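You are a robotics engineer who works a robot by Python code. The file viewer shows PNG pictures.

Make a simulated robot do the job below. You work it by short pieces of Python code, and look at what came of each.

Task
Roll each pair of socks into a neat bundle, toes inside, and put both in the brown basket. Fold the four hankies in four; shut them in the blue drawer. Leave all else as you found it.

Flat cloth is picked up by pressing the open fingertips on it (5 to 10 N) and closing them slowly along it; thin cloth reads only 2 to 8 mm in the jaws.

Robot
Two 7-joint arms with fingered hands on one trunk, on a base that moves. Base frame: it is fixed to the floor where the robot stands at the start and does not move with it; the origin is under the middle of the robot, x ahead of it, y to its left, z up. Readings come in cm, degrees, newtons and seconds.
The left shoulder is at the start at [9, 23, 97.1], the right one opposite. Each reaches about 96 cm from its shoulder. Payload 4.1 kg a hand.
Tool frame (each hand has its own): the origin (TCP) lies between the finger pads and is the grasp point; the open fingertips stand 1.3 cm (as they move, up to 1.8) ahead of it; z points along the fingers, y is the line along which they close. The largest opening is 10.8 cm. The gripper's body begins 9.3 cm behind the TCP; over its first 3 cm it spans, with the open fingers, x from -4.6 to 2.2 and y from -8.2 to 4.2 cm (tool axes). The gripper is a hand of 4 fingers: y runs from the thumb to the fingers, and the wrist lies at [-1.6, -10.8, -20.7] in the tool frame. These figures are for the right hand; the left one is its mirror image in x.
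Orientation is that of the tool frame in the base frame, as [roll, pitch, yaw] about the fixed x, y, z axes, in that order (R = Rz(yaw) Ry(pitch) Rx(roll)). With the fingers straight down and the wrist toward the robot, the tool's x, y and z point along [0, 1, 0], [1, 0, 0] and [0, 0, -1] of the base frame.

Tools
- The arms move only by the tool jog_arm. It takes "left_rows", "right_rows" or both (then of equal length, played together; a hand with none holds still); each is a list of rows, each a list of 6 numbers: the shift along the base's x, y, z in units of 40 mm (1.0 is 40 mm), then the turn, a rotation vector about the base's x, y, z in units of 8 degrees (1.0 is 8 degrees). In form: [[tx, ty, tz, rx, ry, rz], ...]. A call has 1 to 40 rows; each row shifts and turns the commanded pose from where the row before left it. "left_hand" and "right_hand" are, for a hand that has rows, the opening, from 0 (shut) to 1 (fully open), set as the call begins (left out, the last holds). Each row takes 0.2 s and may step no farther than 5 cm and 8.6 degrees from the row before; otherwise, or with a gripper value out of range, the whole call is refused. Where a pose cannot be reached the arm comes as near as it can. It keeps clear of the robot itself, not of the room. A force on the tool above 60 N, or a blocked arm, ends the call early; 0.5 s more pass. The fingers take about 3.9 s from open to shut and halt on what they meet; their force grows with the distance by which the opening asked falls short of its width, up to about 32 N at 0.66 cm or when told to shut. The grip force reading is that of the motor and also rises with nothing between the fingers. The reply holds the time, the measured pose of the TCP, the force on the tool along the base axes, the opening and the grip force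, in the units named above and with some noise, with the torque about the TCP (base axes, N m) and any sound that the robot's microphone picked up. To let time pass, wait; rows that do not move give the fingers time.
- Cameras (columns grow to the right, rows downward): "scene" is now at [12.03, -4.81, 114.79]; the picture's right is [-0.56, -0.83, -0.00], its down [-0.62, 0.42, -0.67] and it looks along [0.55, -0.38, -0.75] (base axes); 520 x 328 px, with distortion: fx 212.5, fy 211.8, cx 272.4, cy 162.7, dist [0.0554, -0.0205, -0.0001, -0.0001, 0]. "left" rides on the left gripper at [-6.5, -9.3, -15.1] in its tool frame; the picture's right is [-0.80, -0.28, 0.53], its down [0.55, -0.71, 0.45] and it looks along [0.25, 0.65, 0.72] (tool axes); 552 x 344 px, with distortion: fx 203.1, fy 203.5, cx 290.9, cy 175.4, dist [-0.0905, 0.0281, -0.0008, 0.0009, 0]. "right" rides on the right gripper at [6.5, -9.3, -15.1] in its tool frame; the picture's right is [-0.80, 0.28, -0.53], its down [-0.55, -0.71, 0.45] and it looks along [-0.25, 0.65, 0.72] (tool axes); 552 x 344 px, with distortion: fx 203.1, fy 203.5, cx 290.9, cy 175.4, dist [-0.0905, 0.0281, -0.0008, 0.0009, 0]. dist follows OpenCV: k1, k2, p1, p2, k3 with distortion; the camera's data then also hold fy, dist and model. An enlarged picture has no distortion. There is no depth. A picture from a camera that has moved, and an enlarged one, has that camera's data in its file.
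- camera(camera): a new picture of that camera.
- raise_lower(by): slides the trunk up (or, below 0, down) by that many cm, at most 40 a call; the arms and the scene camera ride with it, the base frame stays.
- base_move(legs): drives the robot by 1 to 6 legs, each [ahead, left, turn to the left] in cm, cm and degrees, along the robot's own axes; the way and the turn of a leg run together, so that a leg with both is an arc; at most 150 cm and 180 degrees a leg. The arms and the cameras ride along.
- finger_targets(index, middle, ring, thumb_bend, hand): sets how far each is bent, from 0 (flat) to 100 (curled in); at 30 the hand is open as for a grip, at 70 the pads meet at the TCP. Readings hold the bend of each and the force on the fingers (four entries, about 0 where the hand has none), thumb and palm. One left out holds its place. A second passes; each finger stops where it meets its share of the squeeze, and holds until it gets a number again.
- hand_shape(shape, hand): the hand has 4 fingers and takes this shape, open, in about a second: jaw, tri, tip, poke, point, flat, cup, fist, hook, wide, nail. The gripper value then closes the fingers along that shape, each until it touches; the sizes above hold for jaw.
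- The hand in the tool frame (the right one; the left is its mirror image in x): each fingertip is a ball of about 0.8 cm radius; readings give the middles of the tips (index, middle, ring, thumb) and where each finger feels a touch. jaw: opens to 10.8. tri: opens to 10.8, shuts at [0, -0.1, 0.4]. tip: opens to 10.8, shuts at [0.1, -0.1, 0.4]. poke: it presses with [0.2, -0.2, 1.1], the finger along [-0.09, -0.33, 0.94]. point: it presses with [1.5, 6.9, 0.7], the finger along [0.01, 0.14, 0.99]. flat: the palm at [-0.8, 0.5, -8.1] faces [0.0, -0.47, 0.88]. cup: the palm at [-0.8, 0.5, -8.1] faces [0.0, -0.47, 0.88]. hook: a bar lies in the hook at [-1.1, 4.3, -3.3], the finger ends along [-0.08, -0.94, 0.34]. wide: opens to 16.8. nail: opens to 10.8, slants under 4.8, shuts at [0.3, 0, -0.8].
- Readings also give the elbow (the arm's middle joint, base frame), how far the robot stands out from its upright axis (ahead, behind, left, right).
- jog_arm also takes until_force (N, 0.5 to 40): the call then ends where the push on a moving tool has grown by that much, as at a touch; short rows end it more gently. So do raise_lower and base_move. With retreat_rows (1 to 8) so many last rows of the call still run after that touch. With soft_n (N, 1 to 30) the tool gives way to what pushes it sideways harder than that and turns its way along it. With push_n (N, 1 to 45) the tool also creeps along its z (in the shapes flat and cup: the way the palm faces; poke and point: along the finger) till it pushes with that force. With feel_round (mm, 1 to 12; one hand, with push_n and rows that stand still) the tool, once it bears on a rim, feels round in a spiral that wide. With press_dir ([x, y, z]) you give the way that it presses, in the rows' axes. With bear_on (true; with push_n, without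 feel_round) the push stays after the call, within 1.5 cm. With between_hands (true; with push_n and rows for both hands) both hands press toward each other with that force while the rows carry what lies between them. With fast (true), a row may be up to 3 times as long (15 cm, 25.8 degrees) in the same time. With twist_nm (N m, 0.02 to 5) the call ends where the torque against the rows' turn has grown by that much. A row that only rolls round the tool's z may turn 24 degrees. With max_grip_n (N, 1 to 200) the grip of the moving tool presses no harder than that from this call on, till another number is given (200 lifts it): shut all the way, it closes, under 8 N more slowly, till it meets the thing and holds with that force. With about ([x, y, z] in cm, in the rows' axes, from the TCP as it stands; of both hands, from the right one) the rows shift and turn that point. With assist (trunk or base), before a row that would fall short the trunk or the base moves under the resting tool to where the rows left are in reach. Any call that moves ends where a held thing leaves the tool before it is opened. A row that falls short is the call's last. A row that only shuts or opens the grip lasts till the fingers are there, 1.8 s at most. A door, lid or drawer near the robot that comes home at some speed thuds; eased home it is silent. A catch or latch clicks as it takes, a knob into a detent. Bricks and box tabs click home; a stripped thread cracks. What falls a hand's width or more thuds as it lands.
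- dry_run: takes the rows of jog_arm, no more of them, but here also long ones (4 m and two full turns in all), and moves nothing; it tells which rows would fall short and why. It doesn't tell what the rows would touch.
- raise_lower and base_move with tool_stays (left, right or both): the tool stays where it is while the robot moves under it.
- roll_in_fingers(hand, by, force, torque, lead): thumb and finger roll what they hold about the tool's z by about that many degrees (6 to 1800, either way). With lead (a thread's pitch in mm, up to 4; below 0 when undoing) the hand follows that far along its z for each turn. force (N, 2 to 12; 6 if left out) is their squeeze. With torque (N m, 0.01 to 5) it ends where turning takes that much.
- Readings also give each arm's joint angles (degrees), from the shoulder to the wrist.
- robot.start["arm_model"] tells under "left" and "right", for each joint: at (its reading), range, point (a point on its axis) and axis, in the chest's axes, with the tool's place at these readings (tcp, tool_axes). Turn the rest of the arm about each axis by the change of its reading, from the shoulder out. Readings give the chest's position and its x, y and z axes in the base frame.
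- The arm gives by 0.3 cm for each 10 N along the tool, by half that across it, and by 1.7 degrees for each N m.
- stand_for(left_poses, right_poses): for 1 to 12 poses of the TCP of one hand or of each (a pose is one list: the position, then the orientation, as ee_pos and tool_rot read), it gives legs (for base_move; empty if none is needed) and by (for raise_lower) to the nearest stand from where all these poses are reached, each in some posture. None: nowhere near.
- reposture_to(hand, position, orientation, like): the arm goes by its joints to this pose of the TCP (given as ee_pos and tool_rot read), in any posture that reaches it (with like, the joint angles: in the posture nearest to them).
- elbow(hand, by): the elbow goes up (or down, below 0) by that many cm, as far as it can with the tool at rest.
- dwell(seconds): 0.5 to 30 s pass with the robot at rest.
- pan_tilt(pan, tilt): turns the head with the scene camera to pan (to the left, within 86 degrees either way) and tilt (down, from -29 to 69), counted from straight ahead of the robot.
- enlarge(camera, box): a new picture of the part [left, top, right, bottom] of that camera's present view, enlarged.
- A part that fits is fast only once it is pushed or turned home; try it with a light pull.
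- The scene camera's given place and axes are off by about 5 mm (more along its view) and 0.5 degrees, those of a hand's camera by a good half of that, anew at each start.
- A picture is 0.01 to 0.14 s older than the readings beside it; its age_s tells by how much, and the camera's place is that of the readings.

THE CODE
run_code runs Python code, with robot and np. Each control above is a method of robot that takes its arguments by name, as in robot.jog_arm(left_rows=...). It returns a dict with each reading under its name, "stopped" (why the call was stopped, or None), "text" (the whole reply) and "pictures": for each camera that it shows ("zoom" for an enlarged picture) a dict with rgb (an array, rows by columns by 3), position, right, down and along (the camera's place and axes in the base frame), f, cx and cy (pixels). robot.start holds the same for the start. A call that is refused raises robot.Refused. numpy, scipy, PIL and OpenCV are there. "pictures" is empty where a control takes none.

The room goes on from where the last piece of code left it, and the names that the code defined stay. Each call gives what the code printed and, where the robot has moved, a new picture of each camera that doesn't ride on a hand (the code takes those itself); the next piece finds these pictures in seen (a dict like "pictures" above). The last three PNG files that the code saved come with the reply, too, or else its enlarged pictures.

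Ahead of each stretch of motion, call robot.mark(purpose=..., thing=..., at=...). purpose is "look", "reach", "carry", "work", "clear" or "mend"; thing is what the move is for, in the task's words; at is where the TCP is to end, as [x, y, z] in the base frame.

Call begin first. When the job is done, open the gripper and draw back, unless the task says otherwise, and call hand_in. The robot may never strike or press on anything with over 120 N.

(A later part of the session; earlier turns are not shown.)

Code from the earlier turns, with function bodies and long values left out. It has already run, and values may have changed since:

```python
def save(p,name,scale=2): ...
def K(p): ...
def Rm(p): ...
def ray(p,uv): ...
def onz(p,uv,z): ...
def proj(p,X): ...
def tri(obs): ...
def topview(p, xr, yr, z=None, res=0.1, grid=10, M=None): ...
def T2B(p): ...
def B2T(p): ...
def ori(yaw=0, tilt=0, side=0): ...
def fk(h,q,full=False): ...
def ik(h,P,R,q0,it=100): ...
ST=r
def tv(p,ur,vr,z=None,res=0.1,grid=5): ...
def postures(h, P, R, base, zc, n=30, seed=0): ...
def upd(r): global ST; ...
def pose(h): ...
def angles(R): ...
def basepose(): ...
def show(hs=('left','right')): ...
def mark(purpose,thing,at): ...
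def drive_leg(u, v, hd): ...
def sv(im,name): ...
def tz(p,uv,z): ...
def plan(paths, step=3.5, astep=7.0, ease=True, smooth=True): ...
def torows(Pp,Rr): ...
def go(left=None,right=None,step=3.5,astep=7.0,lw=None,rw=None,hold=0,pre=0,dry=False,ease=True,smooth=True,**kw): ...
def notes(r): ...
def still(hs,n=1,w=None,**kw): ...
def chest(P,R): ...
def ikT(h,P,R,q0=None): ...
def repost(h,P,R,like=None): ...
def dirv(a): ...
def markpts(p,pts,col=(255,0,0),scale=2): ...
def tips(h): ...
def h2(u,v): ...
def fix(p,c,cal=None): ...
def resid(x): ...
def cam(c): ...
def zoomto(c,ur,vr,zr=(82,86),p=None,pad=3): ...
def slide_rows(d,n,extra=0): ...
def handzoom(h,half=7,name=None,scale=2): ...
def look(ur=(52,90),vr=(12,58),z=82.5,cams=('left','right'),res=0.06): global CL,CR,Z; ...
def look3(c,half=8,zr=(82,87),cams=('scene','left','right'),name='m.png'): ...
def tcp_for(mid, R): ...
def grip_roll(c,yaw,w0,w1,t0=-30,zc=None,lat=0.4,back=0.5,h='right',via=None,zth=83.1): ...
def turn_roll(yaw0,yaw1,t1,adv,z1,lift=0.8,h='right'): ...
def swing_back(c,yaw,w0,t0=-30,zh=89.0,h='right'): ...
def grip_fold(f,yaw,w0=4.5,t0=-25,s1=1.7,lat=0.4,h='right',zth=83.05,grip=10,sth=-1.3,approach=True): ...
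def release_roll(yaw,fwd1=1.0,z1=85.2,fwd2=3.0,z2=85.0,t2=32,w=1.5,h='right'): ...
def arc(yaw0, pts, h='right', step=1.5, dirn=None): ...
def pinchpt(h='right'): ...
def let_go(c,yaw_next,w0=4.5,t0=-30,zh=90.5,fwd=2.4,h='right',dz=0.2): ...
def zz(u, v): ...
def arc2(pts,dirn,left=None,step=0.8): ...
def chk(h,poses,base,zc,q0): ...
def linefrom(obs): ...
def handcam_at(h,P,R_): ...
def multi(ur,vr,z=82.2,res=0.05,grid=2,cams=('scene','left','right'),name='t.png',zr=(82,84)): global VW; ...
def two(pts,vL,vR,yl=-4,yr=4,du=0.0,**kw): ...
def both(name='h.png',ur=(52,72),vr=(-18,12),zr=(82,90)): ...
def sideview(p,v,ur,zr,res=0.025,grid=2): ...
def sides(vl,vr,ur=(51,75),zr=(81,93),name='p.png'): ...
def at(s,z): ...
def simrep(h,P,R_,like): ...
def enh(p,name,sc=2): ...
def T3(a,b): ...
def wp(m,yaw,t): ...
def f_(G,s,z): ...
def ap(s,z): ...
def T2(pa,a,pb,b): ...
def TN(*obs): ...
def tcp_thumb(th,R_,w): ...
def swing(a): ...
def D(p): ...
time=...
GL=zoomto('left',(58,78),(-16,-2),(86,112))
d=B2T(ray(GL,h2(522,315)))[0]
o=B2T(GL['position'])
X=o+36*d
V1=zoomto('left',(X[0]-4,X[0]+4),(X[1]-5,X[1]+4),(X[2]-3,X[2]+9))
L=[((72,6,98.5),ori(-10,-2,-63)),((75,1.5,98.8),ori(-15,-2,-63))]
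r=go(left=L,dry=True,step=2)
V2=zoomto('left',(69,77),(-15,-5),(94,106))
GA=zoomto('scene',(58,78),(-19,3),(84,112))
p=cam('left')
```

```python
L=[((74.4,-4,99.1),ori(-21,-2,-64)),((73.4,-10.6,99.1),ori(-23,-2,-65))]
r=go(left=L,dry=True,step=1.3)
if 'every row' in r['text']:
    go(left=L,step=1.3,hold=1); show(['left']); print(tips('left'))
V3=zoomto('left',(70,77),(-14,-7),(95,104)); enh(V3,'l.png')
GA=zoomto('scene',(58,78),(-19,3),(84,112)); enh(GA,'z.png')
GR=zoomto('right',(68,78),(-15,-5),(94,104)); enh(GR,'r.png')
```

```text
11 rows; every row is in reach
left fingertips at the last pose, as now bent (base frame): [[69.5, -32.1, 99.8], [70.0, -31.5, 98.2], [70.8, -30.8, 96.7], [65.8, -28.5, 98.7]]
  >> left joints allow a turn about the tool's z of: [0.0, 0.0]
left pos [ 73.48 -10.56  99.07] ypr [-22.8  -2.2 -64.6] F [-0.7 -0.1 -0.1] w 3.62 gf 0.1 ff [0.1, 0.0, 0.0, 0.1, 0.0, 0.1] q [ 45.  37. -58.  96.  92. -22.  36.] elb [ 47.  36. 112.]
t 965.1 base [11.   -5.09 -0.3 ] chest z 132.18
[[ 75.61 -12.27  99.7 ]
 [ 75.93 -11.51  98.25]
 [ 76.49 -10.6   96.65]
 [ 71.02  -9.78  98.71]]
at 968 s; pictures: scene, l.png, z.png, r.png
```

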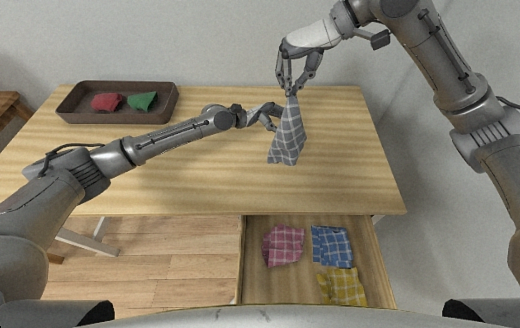

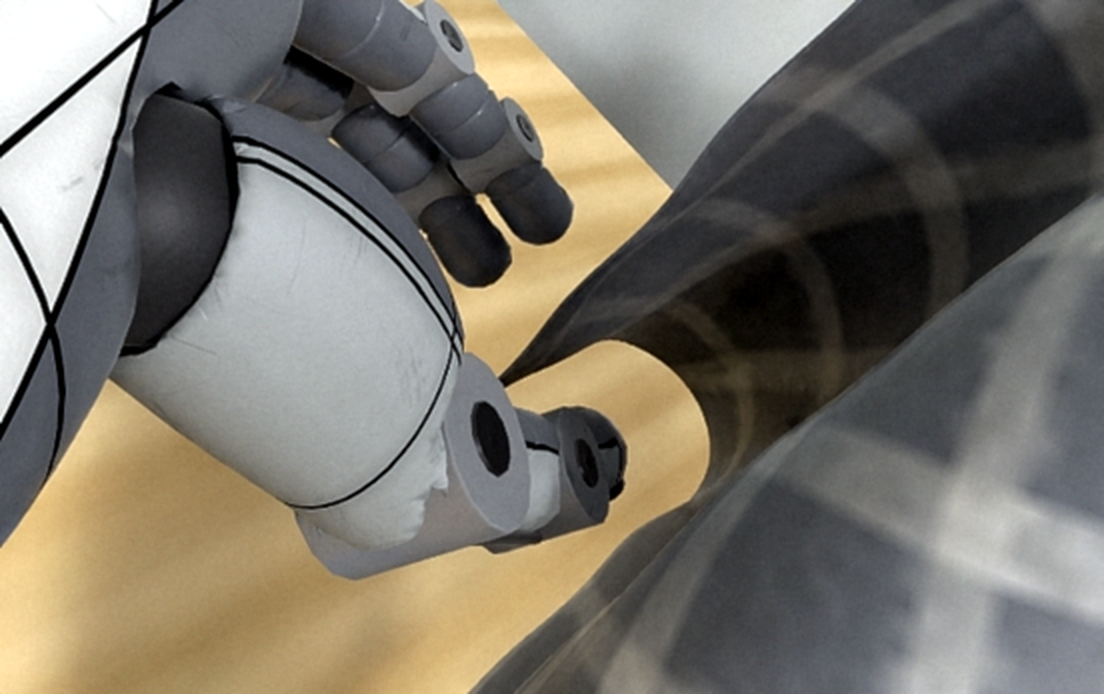

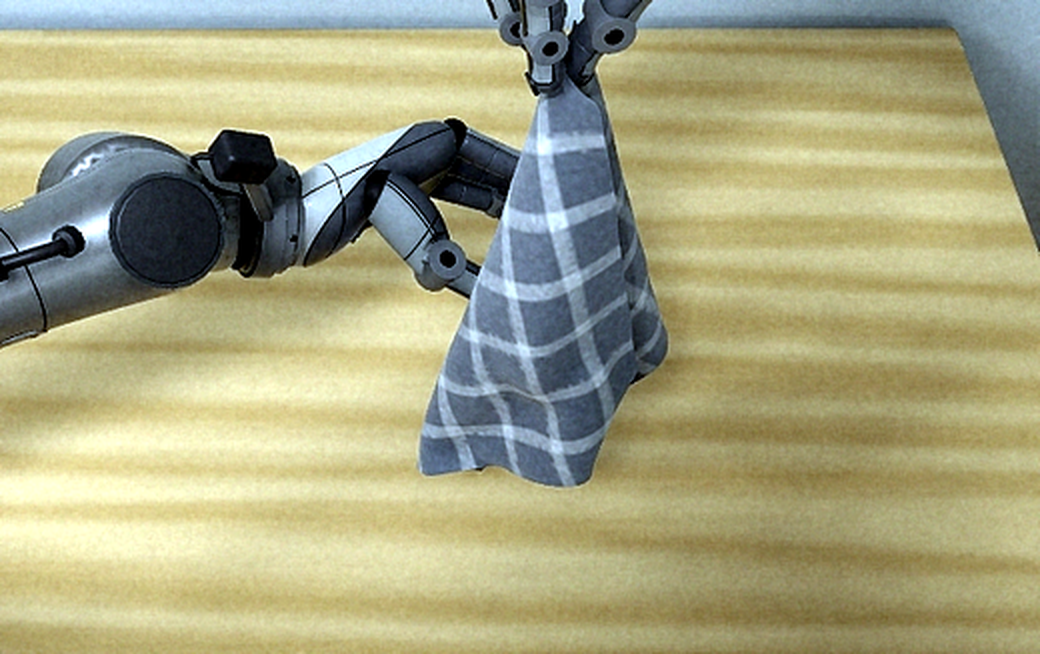

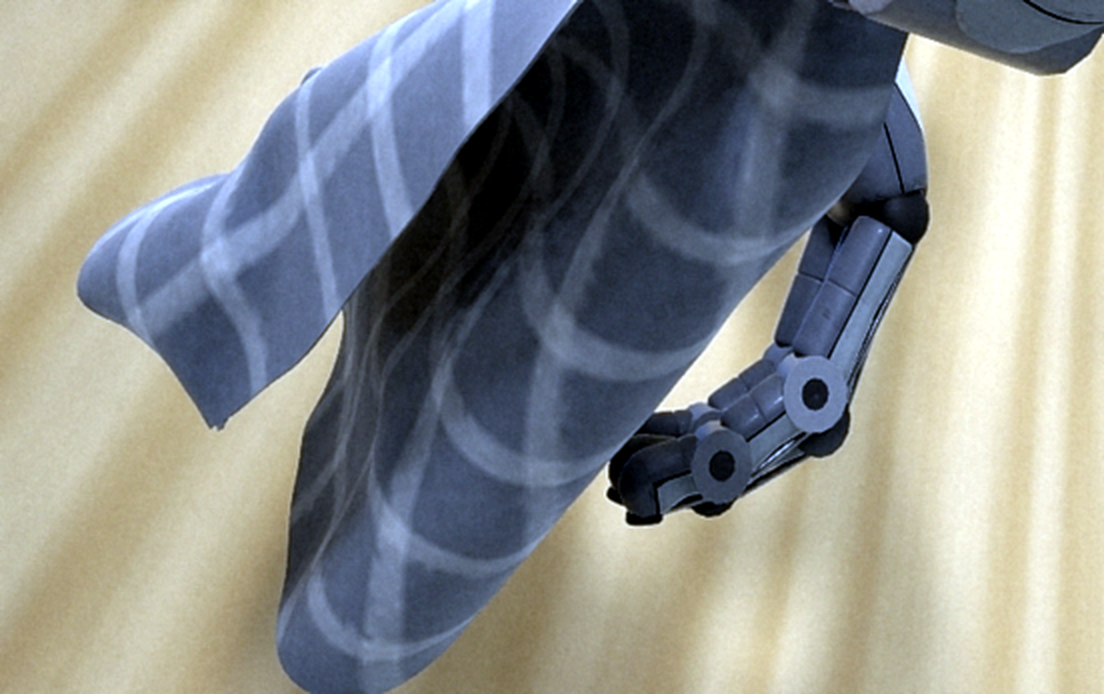

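```python
go(left=[((73.45,-10.9,99.15),ori(-23,-2,-65))],lw=0,step=0.15,hold=6,max_grip_n=10); show(['left','right'])
V3=zoomto('left',(70,77),(-14,-7),(95,104)); enh(V3,'l.png')
# plan the spreading
def sep(a,b): return np.linalg.norm(np.array(a)-np.array(b)).round(1)
L=[((73.5,-6,100),ori(-18,-2,-52)),((73.5,0,103),ori(-12,-2,-33)),((73,4.5,107),ori(-8,-2,-14)),((72,5.5,108.5),ori(-6,-3,-4))]
R_=[((68,-11,117),ori(95,-10)),((70,-13.5,114),ori(100,-9)),((71.5,-14.5,110.5),ori(104,-8)),((72,-14.8,108.5),ori(105,-7))]
print(sep(pose('left')[0],pose('right')[0]),[sep(a[0],b[0]) for a,b in zip(L,R_)])
r=go(left=L,right=R_,dry=True,step=1.5,astep=4)
```

```text
>> left_mean force: [-0.89, -1.49, -0.71]
  >> right_mean force: [2.71, -0.36, 1.27]
  >> left joints allow a turn about the tool's z of: [0.0, 0.0]
left pos [ 73.49 -10.97  99.19] ypr [-23.1  -2.  -65.1] F [-0.8 -2.1 -0.6] w 0.0 gf 9.9 ff [0.0, 0.0, 0.0, 0.1, 0.0, 0.1] q [ 45.  37. -58.  96.  93. -22.  35.] elb [ 47.  36. 112.]
right pos [ 66.93  -9.02 118.57] ypr [ 90.1 -10.3   0.2] F [2.7 0.4 1.2] w 0.0 gf 9.7 ff [0.0, 0.1, 0.0, 0.0, 0.0, 0.1] q [ 54.  38. -27. 117.  92. -82. -14.] elb [ 51. -46. 119.]
t 973.8 base [11.   -5.09 -0.3 ] chest z 132.18
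20.6 [np.float64(18.6), np.float64(17.8), np.float64(19.4), np.float64(20.3)]
18 rows; every row is in reach
left fingertips at the last pose, as now bent (base frame): [[70.9, -15.1, 108.1], [71.5, -13.2, 108.0], [71.8, -11.4, 108.3], [70.0, -13.8, 108.1]]
right fingertips at the last pose, as now bent (base frame): [[64.4, -33.3, 108.0], [66.4, -33.4, 108.0], [68.1, -33.5, 108.5], [65.2, -34.5, 107.9]]
at 975 s; pictures: scene, l.png
```

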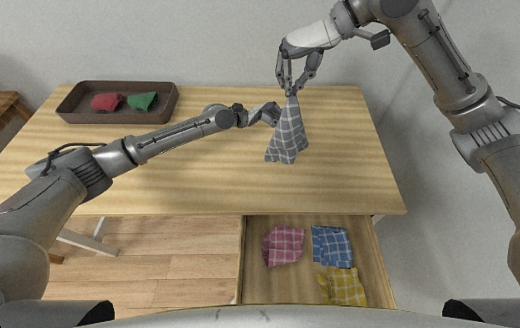

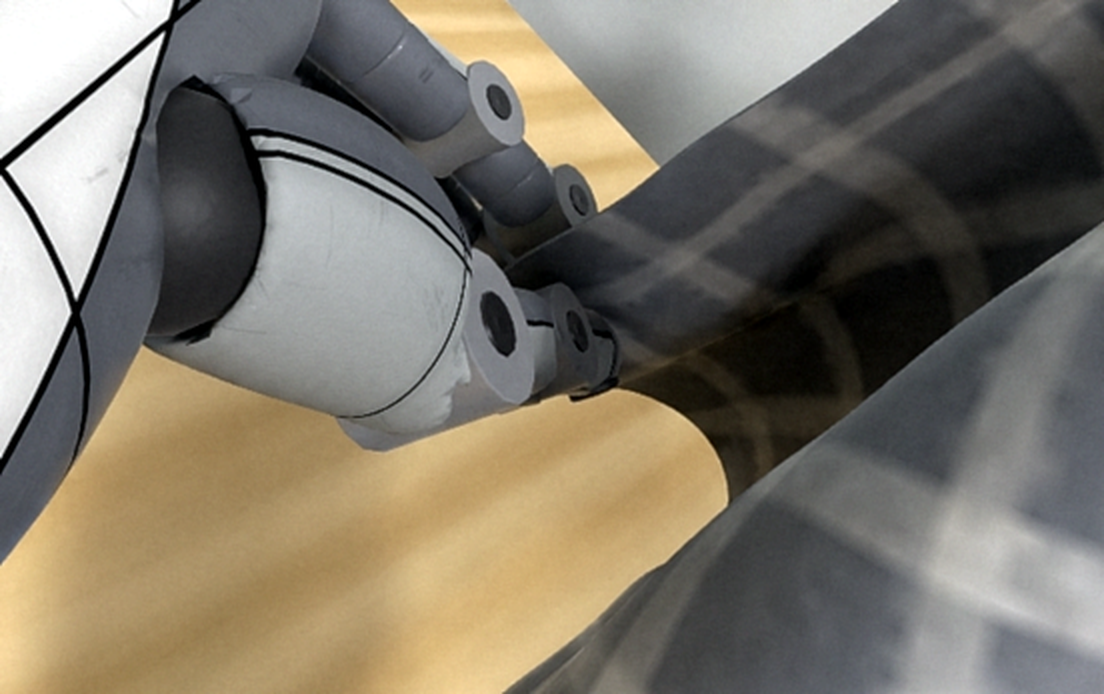

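```python
mark('work','grey hankie',(72,5.3,108.5))
L=[((73.5,-5.5,99.8),ori(-18,-2,-52)),((73.5,0.5,102.7),ori(-12,-2,-33)),((73,4.4,107),ori(-8,-2,-14)),((72,5.2,108.5),ori(-6,-3,-4))]
go(left=L,right=R_,step=1.5,astep=4,hold=2); show(['left','right']); time.sleep(1.0)
GA=zoomto('scene',(66,78),(-20,10),(83,110)); enh(GA,'z.png')
GL=cam('left'); enh(GL,'l.png')
GR=cam('right'); enh(GR,'r.png')
```

```text
>> left_mean force: [-0.49, -5.43, -2.77]
  >> right_mean force: [1.77, 3.66, 2.46]
  >> left joints allow a turn about the tool's z of: [240.0, -90.0]
  >> right joints allow a turn about the tool's z of: [190.0, -140.0]
left pos [ 71.98   5.21 108.56] ypr [-6.  -3.1 -4. ] F [ 1.  -5.4 -2.8] w 0.0 gf 10.0 ff [0.1, 0.0, 0.0, 0.0, 0.0, 0.0] q [ 58.  51. -63. 128.  35. -83.  81.] elb [ 49.  41. 123.]
right pos [ 72.01 -14.69 108.45] ypr [105.2  -7.1   0. ] F [0.8 4.  2.5] w 0.0 gf 9.7 ff [0.0, 0.1, 0.0, 0.0, 0.0, 0.1] q [ 52.  37. -30.  98.  98. -89. -47.] elb [ 50. -46. 117.]
t 980.0 base [11.   -5.09 -0.3 ] chest z 132.23
at 981 s; pictures: scene, z.png, l.png, r.png
```

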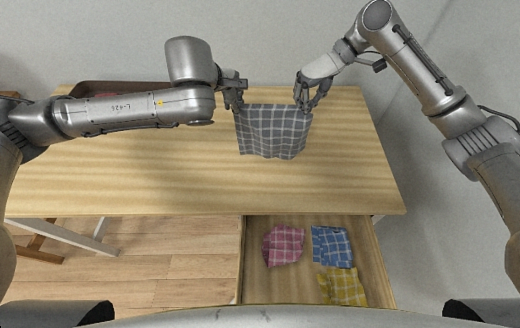

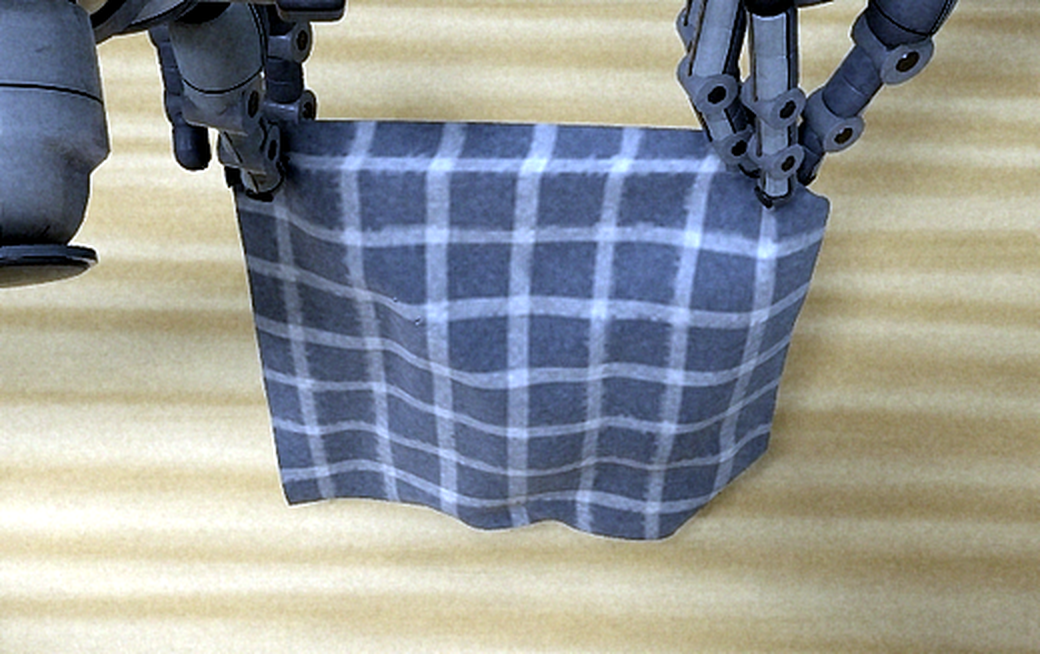

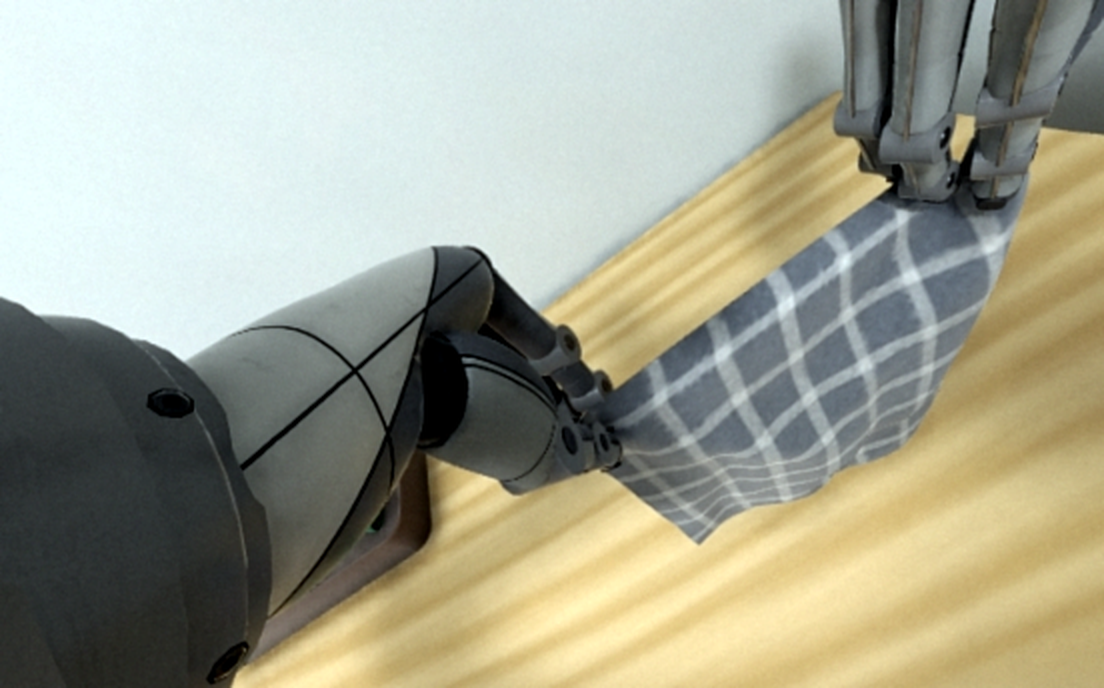

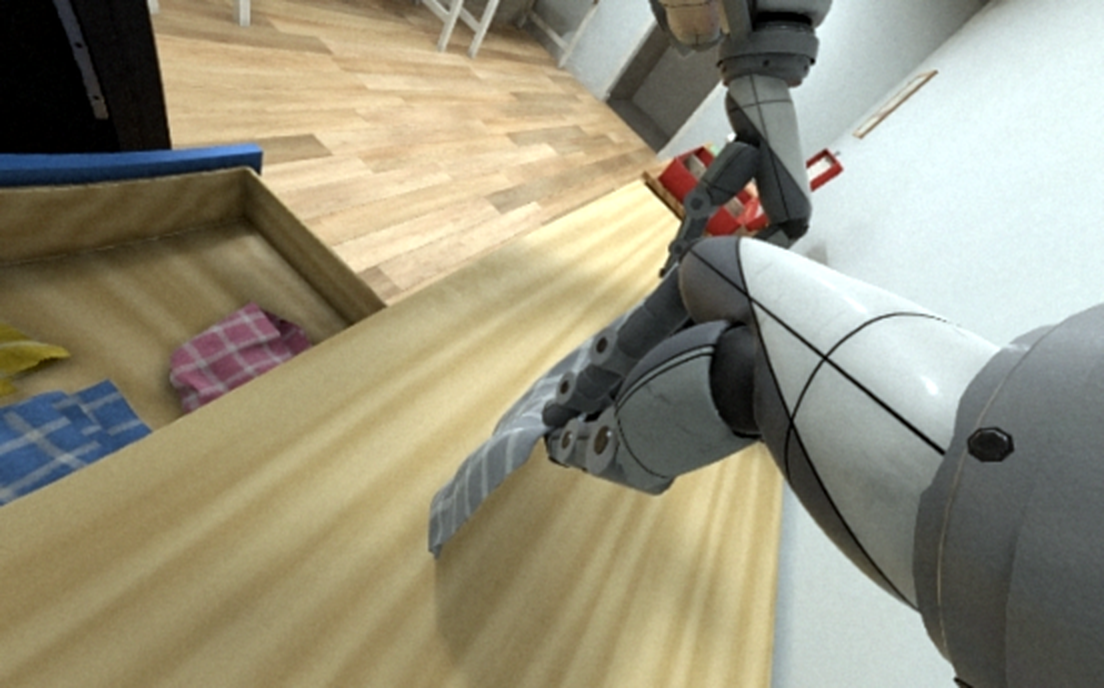

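```python
print('BL',TN((GA,(288,505)),(GL,(699,545))))
print('BR',TN((GA,(769,447)),(GR,(437,558))))
print('bot mid',TN((GA,(520,527)),(GL,(800,497))), TN((GA,(655,540)),(GL,(893,452))))
print('top edge',TN((GA,(545,124)),(GL,(775,270))), TN((GA,(455,122)),(GL,(712,320))), TN((GA,(632,127)),(GL,(830,233))))
print('x',TN((GA,(535,163)),(GL,(785,302))))
def both(pts,vL=4.8,vR=-14.5,yr=105):
    return dict(left=[((u,vL,z),ori(-6,t,0)) for u,z,t in pts],right=[((u,vR,z),ori(yr,-6,t*0.7)) for u,z,t in pts])
pts=[(67,108.2,0),(63.5,107.3,2),(64.5,106.0,2),(68,104.8,3),(72,102.5,4),(76,99,4),(78.5,95.5,2),(76,94,-8),(71,91,-20),(67.5,86.5,-32),(66.5,85,-36)]
b=both(pts); chk('left',b['left'],basepose(),132.2,ST['left_joint angles']); chk('right',b['right'],basepose(),132.2,ST['right_joint angles'])
```

```text
BL (array([71.9,  6.8, 85.8]), [0.03, 0.03])
BR (array([ 73.2, -17. ,  89.2]), [0.33, 0.33])
bot mid (array([71.5, -3.8, 84. ]), [1.1, 1.1]) (array([ 70.3, -11.4,  84.6]), [0.44, 0.44])
top edge (array([ 73. ,  -5.9, 109.3]), [0.04, 0.04]) (array([ 72.6,  -2.4, 109.7]), [0.04, 0.04]) (array([ 73.6,  -9.3, 108.5]), [0.06, 0.06])
x (array([ 72.1,  -5.5, 108.1]), [0.05, 0.05])
l [ 67.    4.8 108.2] [-6.  0.  0.] q [ 59.  49. -65. 133.  37. -92.  84.] e 0.0 elb [ 50.  40. 123.] wr [ 56.   8. 129.]
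l [ 63.5   4.8 107.3] [-6.  2.  0.] q [ 58.  49. -66. 138.  37. -95.  87.] e 0.0 elb [ 49.  41. 122.] wr [ 54.   7. 128.]
l [ 64.5   4.8 106. ] [-6.  2.  0.] q [ 57.  49. -67. 136.  36. -93.  86.] e 0.0 elb [ 49.  41. 122.] wr [ 55.   7. 127.]
l [ 68.    4.8 104.8] [-6.  3.  0.] q [ 57.  48. -67. 129.  37. -89.  82.] e 0.0 elb [ 49.  40. 122.] wr [ 59.   7. 126.]
l [ 72.    4.8 102.5] [-6.  4.  0.] q [ 58.  46. -68. 120.  38. -83.  78.] e 0.0 elb [ 50.  39. 121.] wr [ 63.   7. 124.]
l [76.   4.8 99. ] [-6.  4.  0.] q [ 57.  43. -69. 109.  36. -77.  74.] e 0.0 elb [ 50.  37. 120.] wr [ 67.   7. 120.]
l [78.5  4.8 95.5] [-6.  2.  0.] q [ 55.  40. -71. 102.  32. -71.  73.] e 0.0 elb [ 50.  36. 118.] wr [ 69.   7. 117.]
l [76.   4.8 94. ] [-6. -8.  0.] q [ 48.  42. -73. 108.  13. -70.  81.] e 0.0 elb [ 47.  38. 115.] wr [ 63.   8. 113.]
l [71.   4.8 91. ] [ -6. -20.   0.] q [ 38.  42. -76. 112. -13. -70.  90.] e 0.0 elb [ 42.  40. 110.] wr [ 54.   8. 107.]
l [67.5  4.8 86.5] [ -6. -32.  -0.] q [ 28.  39. -79. 104. -39. -66. 101.] e 0.0 elb [ 37.  39. 105.] wr [48.  9. 98.]
l [66.5  4.8 85. ] [ -6. -36.  -0.] q [ 25.  38. -80. 100. -48. -65. 106.] e 0.0 elb [ 35.  39. 104.] wr [46.  9. 95.]
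r [ 67.  -14.5 108.2] [105.  -6.   0.] q [ 48.  39. -30. 108.  97. -88. -41.] e 0.0 elb [ 48. -48. 116.] wr [ 72. -27. 128.]
r [ 63.5 -14.5 107.3] [105.  -6.   1.] q [ 44.  41. -30. 114.  97. -87. -37.] e 0.0 elb [ 46. -49. 114.] wr [ 69. -26. 127.]
r [ 64.5 -14.5 106. ] [105.  -6.   1.] q [ 44.  40. -31. 111.  96. -87. -40.] e 0.0 elb [ 46. -49. 114.] wr [ 70. -26. 125.]
r [ 68.  -14.5 104.8] [105.  -6.   2.] q [ 47.  37. -32. 103.  96. -88. -45.] e 0.0 elb [ 48. -47. 115.] wr [ 74. -26. 124.]
r [ 72.  -14.5 102.5] [105.  -6.   3.] q [ 50.  34. -33.  91.  95. -88. -52.] e 0.0 elb [ 49. -44. 115.] wr [ 78. -26. 122.]
r [ 76.  -14.5  99. ] [105.  -6.   3.] q [ 53.  30. -35.  77.  94. -88. -61.] e 0.0 elb [ 51. -41. 115.] wr [ 82. -26. 118.]
r [ 78.5 -14.5  95.5] [105.  -6.   1.] q [ 54.  26. -36.  67.  92. -86. -69.] e 0.0 elb [ 52. -39. 115.] wr [ 84. -26. 115.]
r [ 76.  -14.5  94. ] [105.  -6.  -6.] q [ 46.  30. -36.  82.  88. -79. -66.] e 0.0 elb [ 48. -42. 112.] wr [ 79. -27. 114.]
r [ 71.  -14.5  91. ] [105.  -6. -14.] q [ 35.  34. -36.  98.  80. -70. -65.] e 0.0 elb [ 42. -46. 108.] wr [ 71. -28. 110.]
r [ 67.5 -14.5  86.5] [105.  -6. -22.] q [ 25.  35. -38. 106.  71. -61. -69.] e 0.0 elb [ 36. -48. 104.] wr [ 65. -29. 105.]
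r [ 66.5 -14.5  85. ] [105.  -6. -25.] q [ 21.  35. -38. 107.  68. -58. -71.] e 0.0 elb [ 34. -48. 103.] wr [ 63. -29. 103.]
at 981 s; pictures: none, as the robot has not moved
```

```python
pts=[(67.5,107.8,0),(63.6,106.4,1),(65,104.8,2),(68.5,103.4,3),(72.5,101.2,4),(76.2,97.8,4),(78.4,93.8,2)]
b=both(pts)
r=go(**b,dry=True,step=1.5,astep=4)
if 'every row' in r['text']:
    mark('work','grey hankie',(78.4,4.8,93.8))
    go(**b,step=1.5,astep=4); show(['left','right'])
GA=zoomto('scene',(60,82),(-20,10),(82,92)); enh(GA,'z.png')
multi((58,84),(-22,12),res=0.06)
GR=cam('right'); enh(GR,'r.png')
```

```text
21 rows; every row is in reach
left fingertips at the last pose, as now bent (base frame): [[76.9, -17.5, 93.3], [77.3, -15.5, 93.3], [77.8, -13.8, 93.8], [76.1, -16.2, 93.4]]
right fingertips at the last pose, as now bent (base frame): [[70.6, -34.8, 93.4], [72.6, -34.8, 93.2], [74.3, -35.1, 93.7], [71.5, -36.0, 93.3]]
  >> left joints allow a turn about the tool's z of: [140.0, -120.0]
  >> right joints allow a turn about the tool's z of: [150.0, -40.0]
left pos [78.35  4.87 93.72] ypr [-5.9  2.3  0.1] F [-1.6 -3.3  0.4] w 0.0 gf 10.2 ff [0.0, 0.0, 0.0, 0.0, 0.0, 0.0] q [ 54.  40. -71. 102.  30. -71.  73.] elb [ 50.  36. 117.]
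right pos [ 78.4  -14.58  93.84] ypr [105.1  -6.    1.5] F [ 1.5 -0.2  1.5] w 0.0 gf 10.2 ff [0.0, 0.1, 0.0, 0.1, 0.1, 0.0] q [ 53.  27. -36.  69.  91. -85. -69.] elb [ 51. -39. 114.]
t 985.2 base [11.   -5.09 -0.3 ] chest z 132.23
at 985 s; pictures: scene, z.png, t.png, r.png
```

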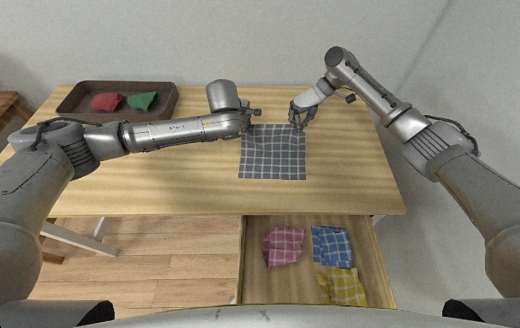

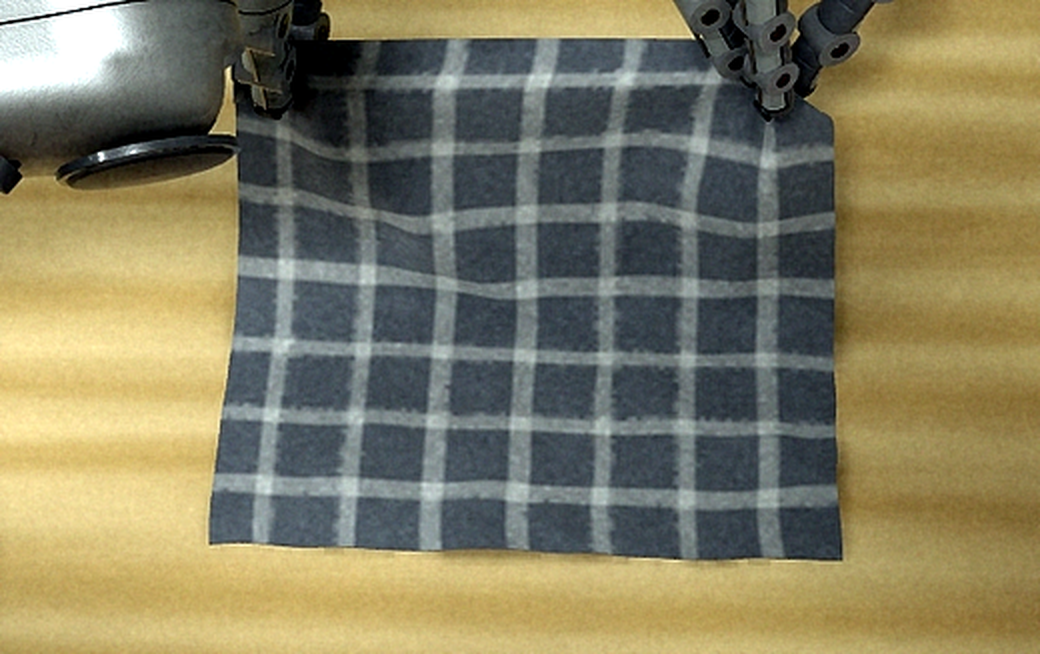

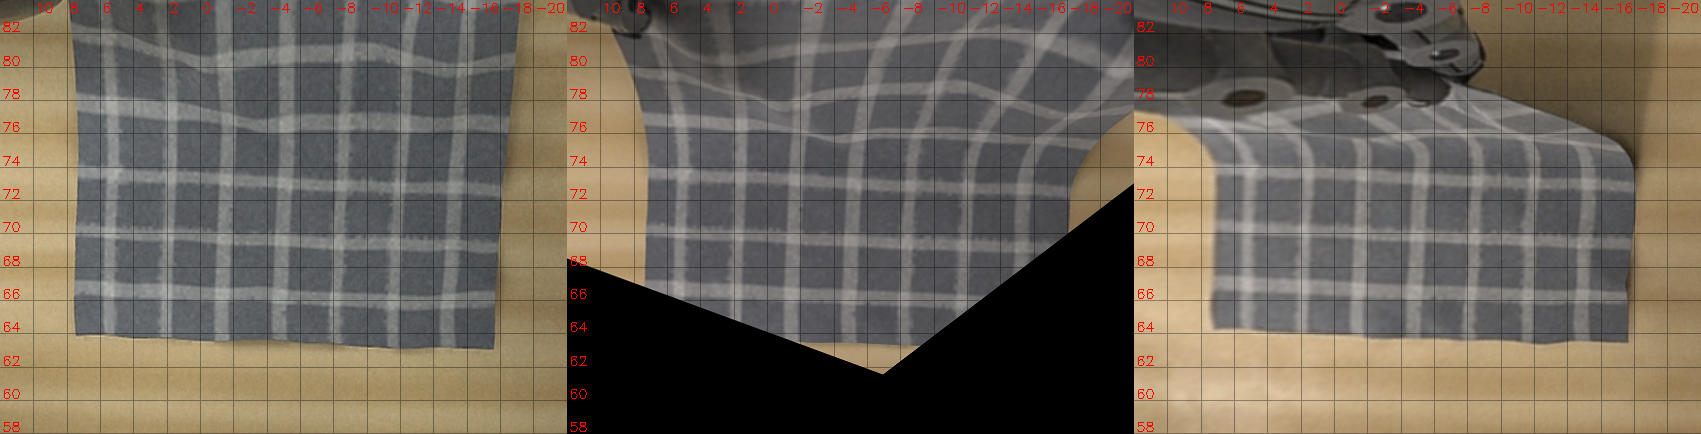

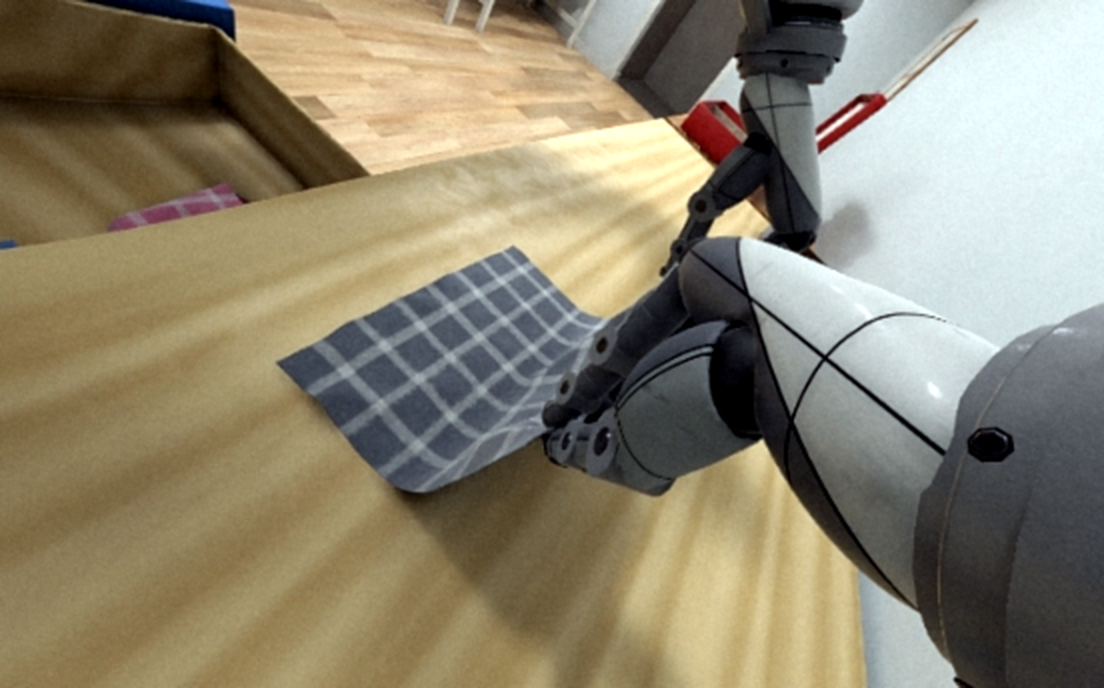

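```python
pts=[(76.7,92.8,-6,-7),(72.7,91.3,-16,-10),(69.2,88.3,-26,-13),(67.2,85.3,-33,-15)]
L=[((u,5.0,z),ori(y,t)) for u,z,t,y in pts]
R_=[((u-0.1*i-0.1,-14.7,z-0.1*i),ori(105+2*i,-6,t*0.7)) for i,(u,z,t,y) in enumerate(pts)]
r=go(left=L,right=R_,dry=True,step=1.3,astep=4)
if 'every row' in r['text']:
    go(left=L,right=R_,step=1.3,astep=4); show(['left','right'])
GA=zoomto('scene',(60,80),(-20,10),(82,86)); enh(GA,'z.png')
GL=cam('left'); enh(GL,'l.png')
GR=cam('right'); enh(GR,'r.png')
```

```text
14 rows; every row is in reach
left fingertips at the last pose, as now bent (base frame): [[66.2, -14.5, 85.2], [67.0, -12.7, 85.1], [67.5, -10.9, 85.4], [65.7, -13.2, 84.6]]
right fingertips at the last pose, as now bent (base frame): [[59.6, -31.8, 84.2], [61.5, -31.7, 84.9], [62.8, -31.9, 86.1], [60.5, -33.0, 84.6]]
  >> left joints allow a turn about the tool's z of: [330.0, -120.0]
  >> right joints allow a turn about the tool's z of: [90.0, -230.0]
left pos [67.28  4.98 85.46] ypr [-15.  -33.   -0.1] F [-1.9 -2.2 -1.1] w 0.0 gf 10.2 ff [0.1, 0.1, 0.1, 0.1, 0.0, 0.0] q [ 23.  42. -74. 102. -46. -51. 101.] elb [ 34.  41. 105.]
right pos [ 66.79 -14.73  85.01] ypr [110.7  -6.1 -23.4] F [2.9 3.4 0.5] w 0.0 gf 9.9 ff [0.0, 0.0, 0.0, 0.0, 0.1, 0.1] q [ 24.  35. -37. 104.  75. -63. -77.] elb [ 36. -48. 104.]
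t 989.4 base [11.   -5.09 -0.3 ] chest z 132.18
at 989 s; pictures: scene, z.png, l.png, r.png
```

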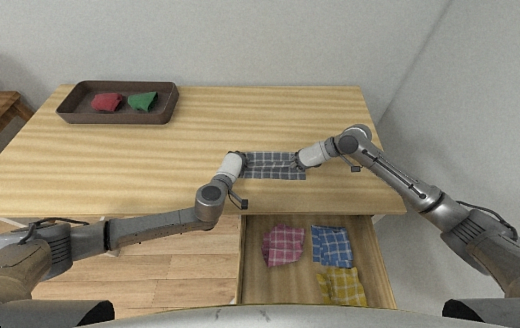

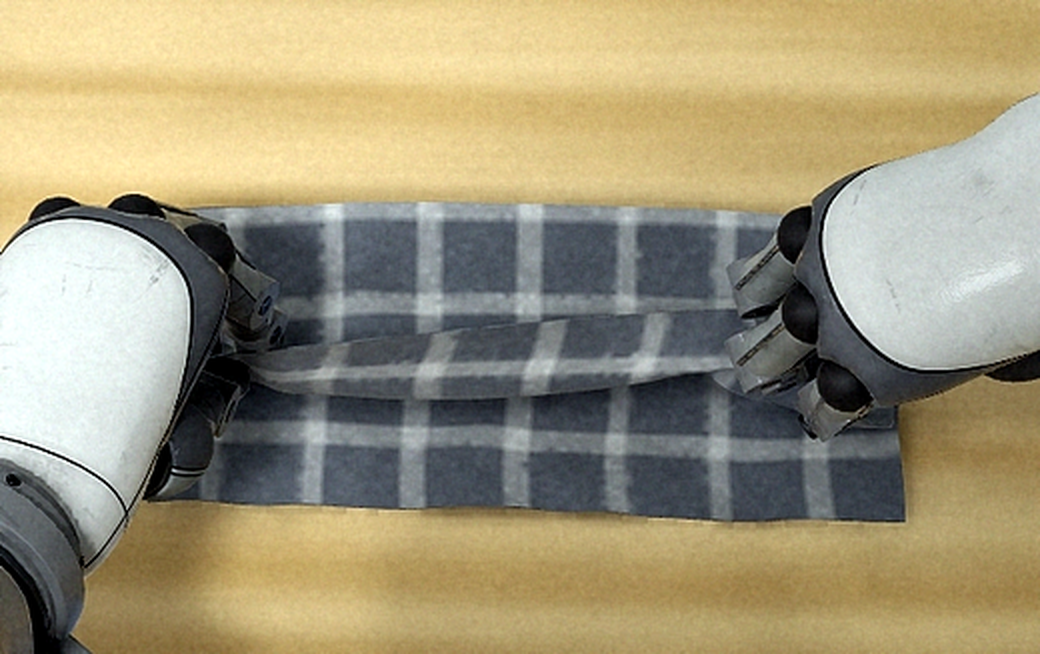

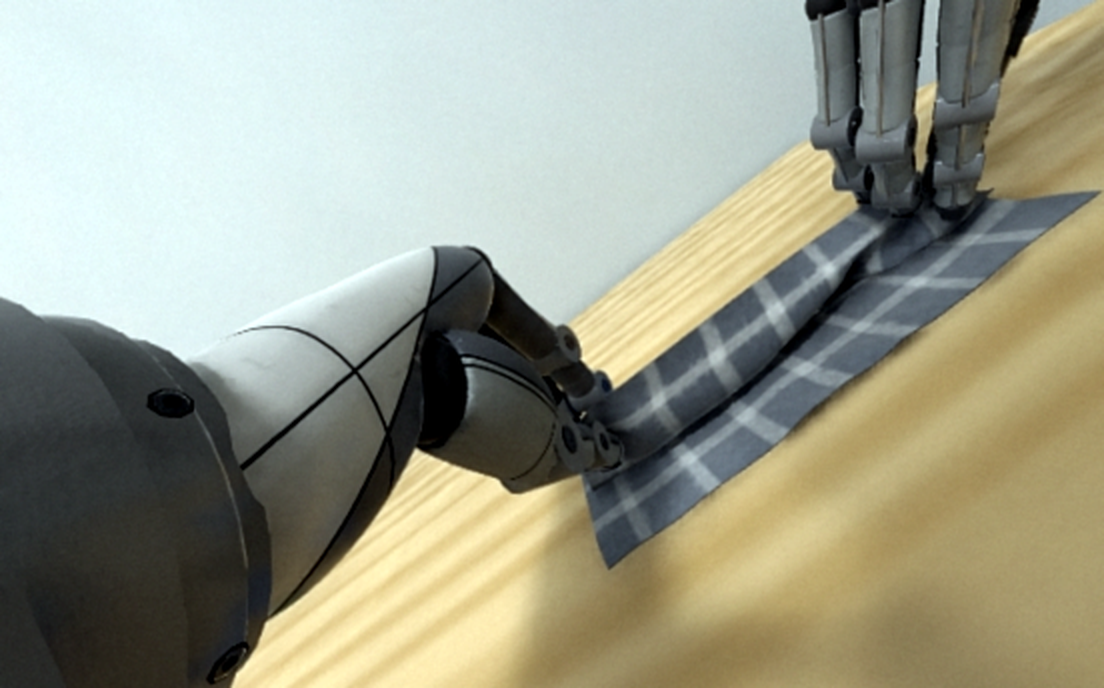

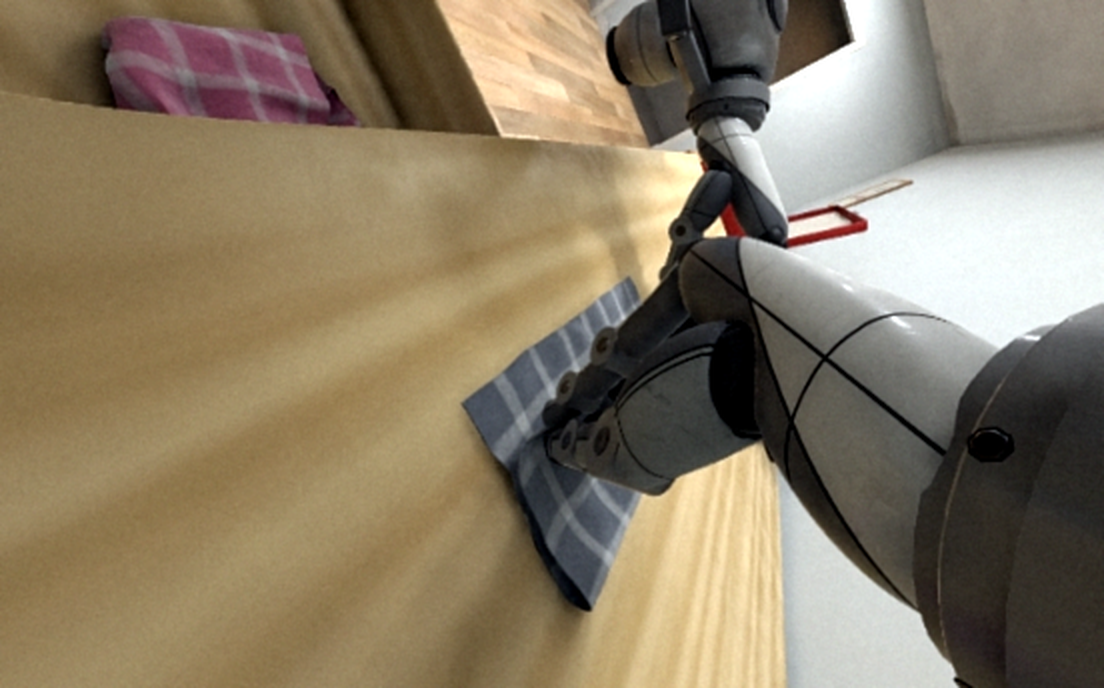

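```python
R_=[((66.8,-14.7,85.4),ori(130,0,-18)),((66.8,-14.7,85.6),ori(150,8,-10)),((66.8,-14.7,85.6),ori(170,14,-2))]
chk('right',R_,basepose(),132.2,ST['right_joint angles'])
r=go(right=R_,dry=True,step=1.3,astep=5)
if 'every row' in r['text']:
    go(right=R_,step=1.3,astep=5); show(['left','right'])
GA=zoomto('scene',(60,80),(-20,10),(82,86)); enh(GA,'z.png')
GL=cam('left'); enh(GL,'l.png')
GR=cam('right'); enh(GR,'r.png')
```

```text
r [ 66.8 -14.7  85.4] [130.   0. -18.] q [ 35.  34. -44.  96.  84. -75. -90.] e 0.0 elb [ 42. -46. 108.] wr [ 70. -26. 106.]
r [ 66.8 -14.7  85.6] [150.   8. -10.] q [ 45.  32. -53.  91.  84. -87. -98.] e 0.0 elb [ 47. -43. 111.] wr [ 73. -20. 108.]
r [ 66.8 -14.7  85.6] [170.  14.  -2.] q [  51.   29.  -61.   90.   80.  -95. -107.] e 0.0 elb [ 50. -40. 113.] wr [ 72. -15. 108.]
14 rows; every row is in reach
right fingertips at the last pose, as now bent (base frame): [[59.8, -32.9, 85.0], [60.7, -31.1, 85.0], [61.4, -29.6, 85.7], [61.2, -32.6, 85.5]]
  >> right joints allow a turn about the tool's z of: [160.0, -150.0]
left pos [67.27  5.04 85.46] ypr [-15.  -33.1  -0.1] F [-3.  -0.   0.1] w 0.0 gf 10.0 ff [0.0, 0.1, 0.0, 0.1, 0.1, 0.0] q [ 23.  42. -74. 102. -46. -51. 101.] elb [ 34.  41. 105.]
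right pos [ 66.81 -14.67  85.63] ypr [170.3  13.9  -1.8] F [-0.3  0.1 -0.4] w 0.0 gf 9.5 ff [0.1, 0.1, 0.1, 0.0, 0.0, 0.1] q [  50.   29.  -60.   91.   80.  -96. -106.] elb [ 50. -41. 112.]
t 992.7 base [11.   -5.09 -0.3 ] chest z 132.18
at 993 s; pictures: scene, z.png, l.png, r.png
```

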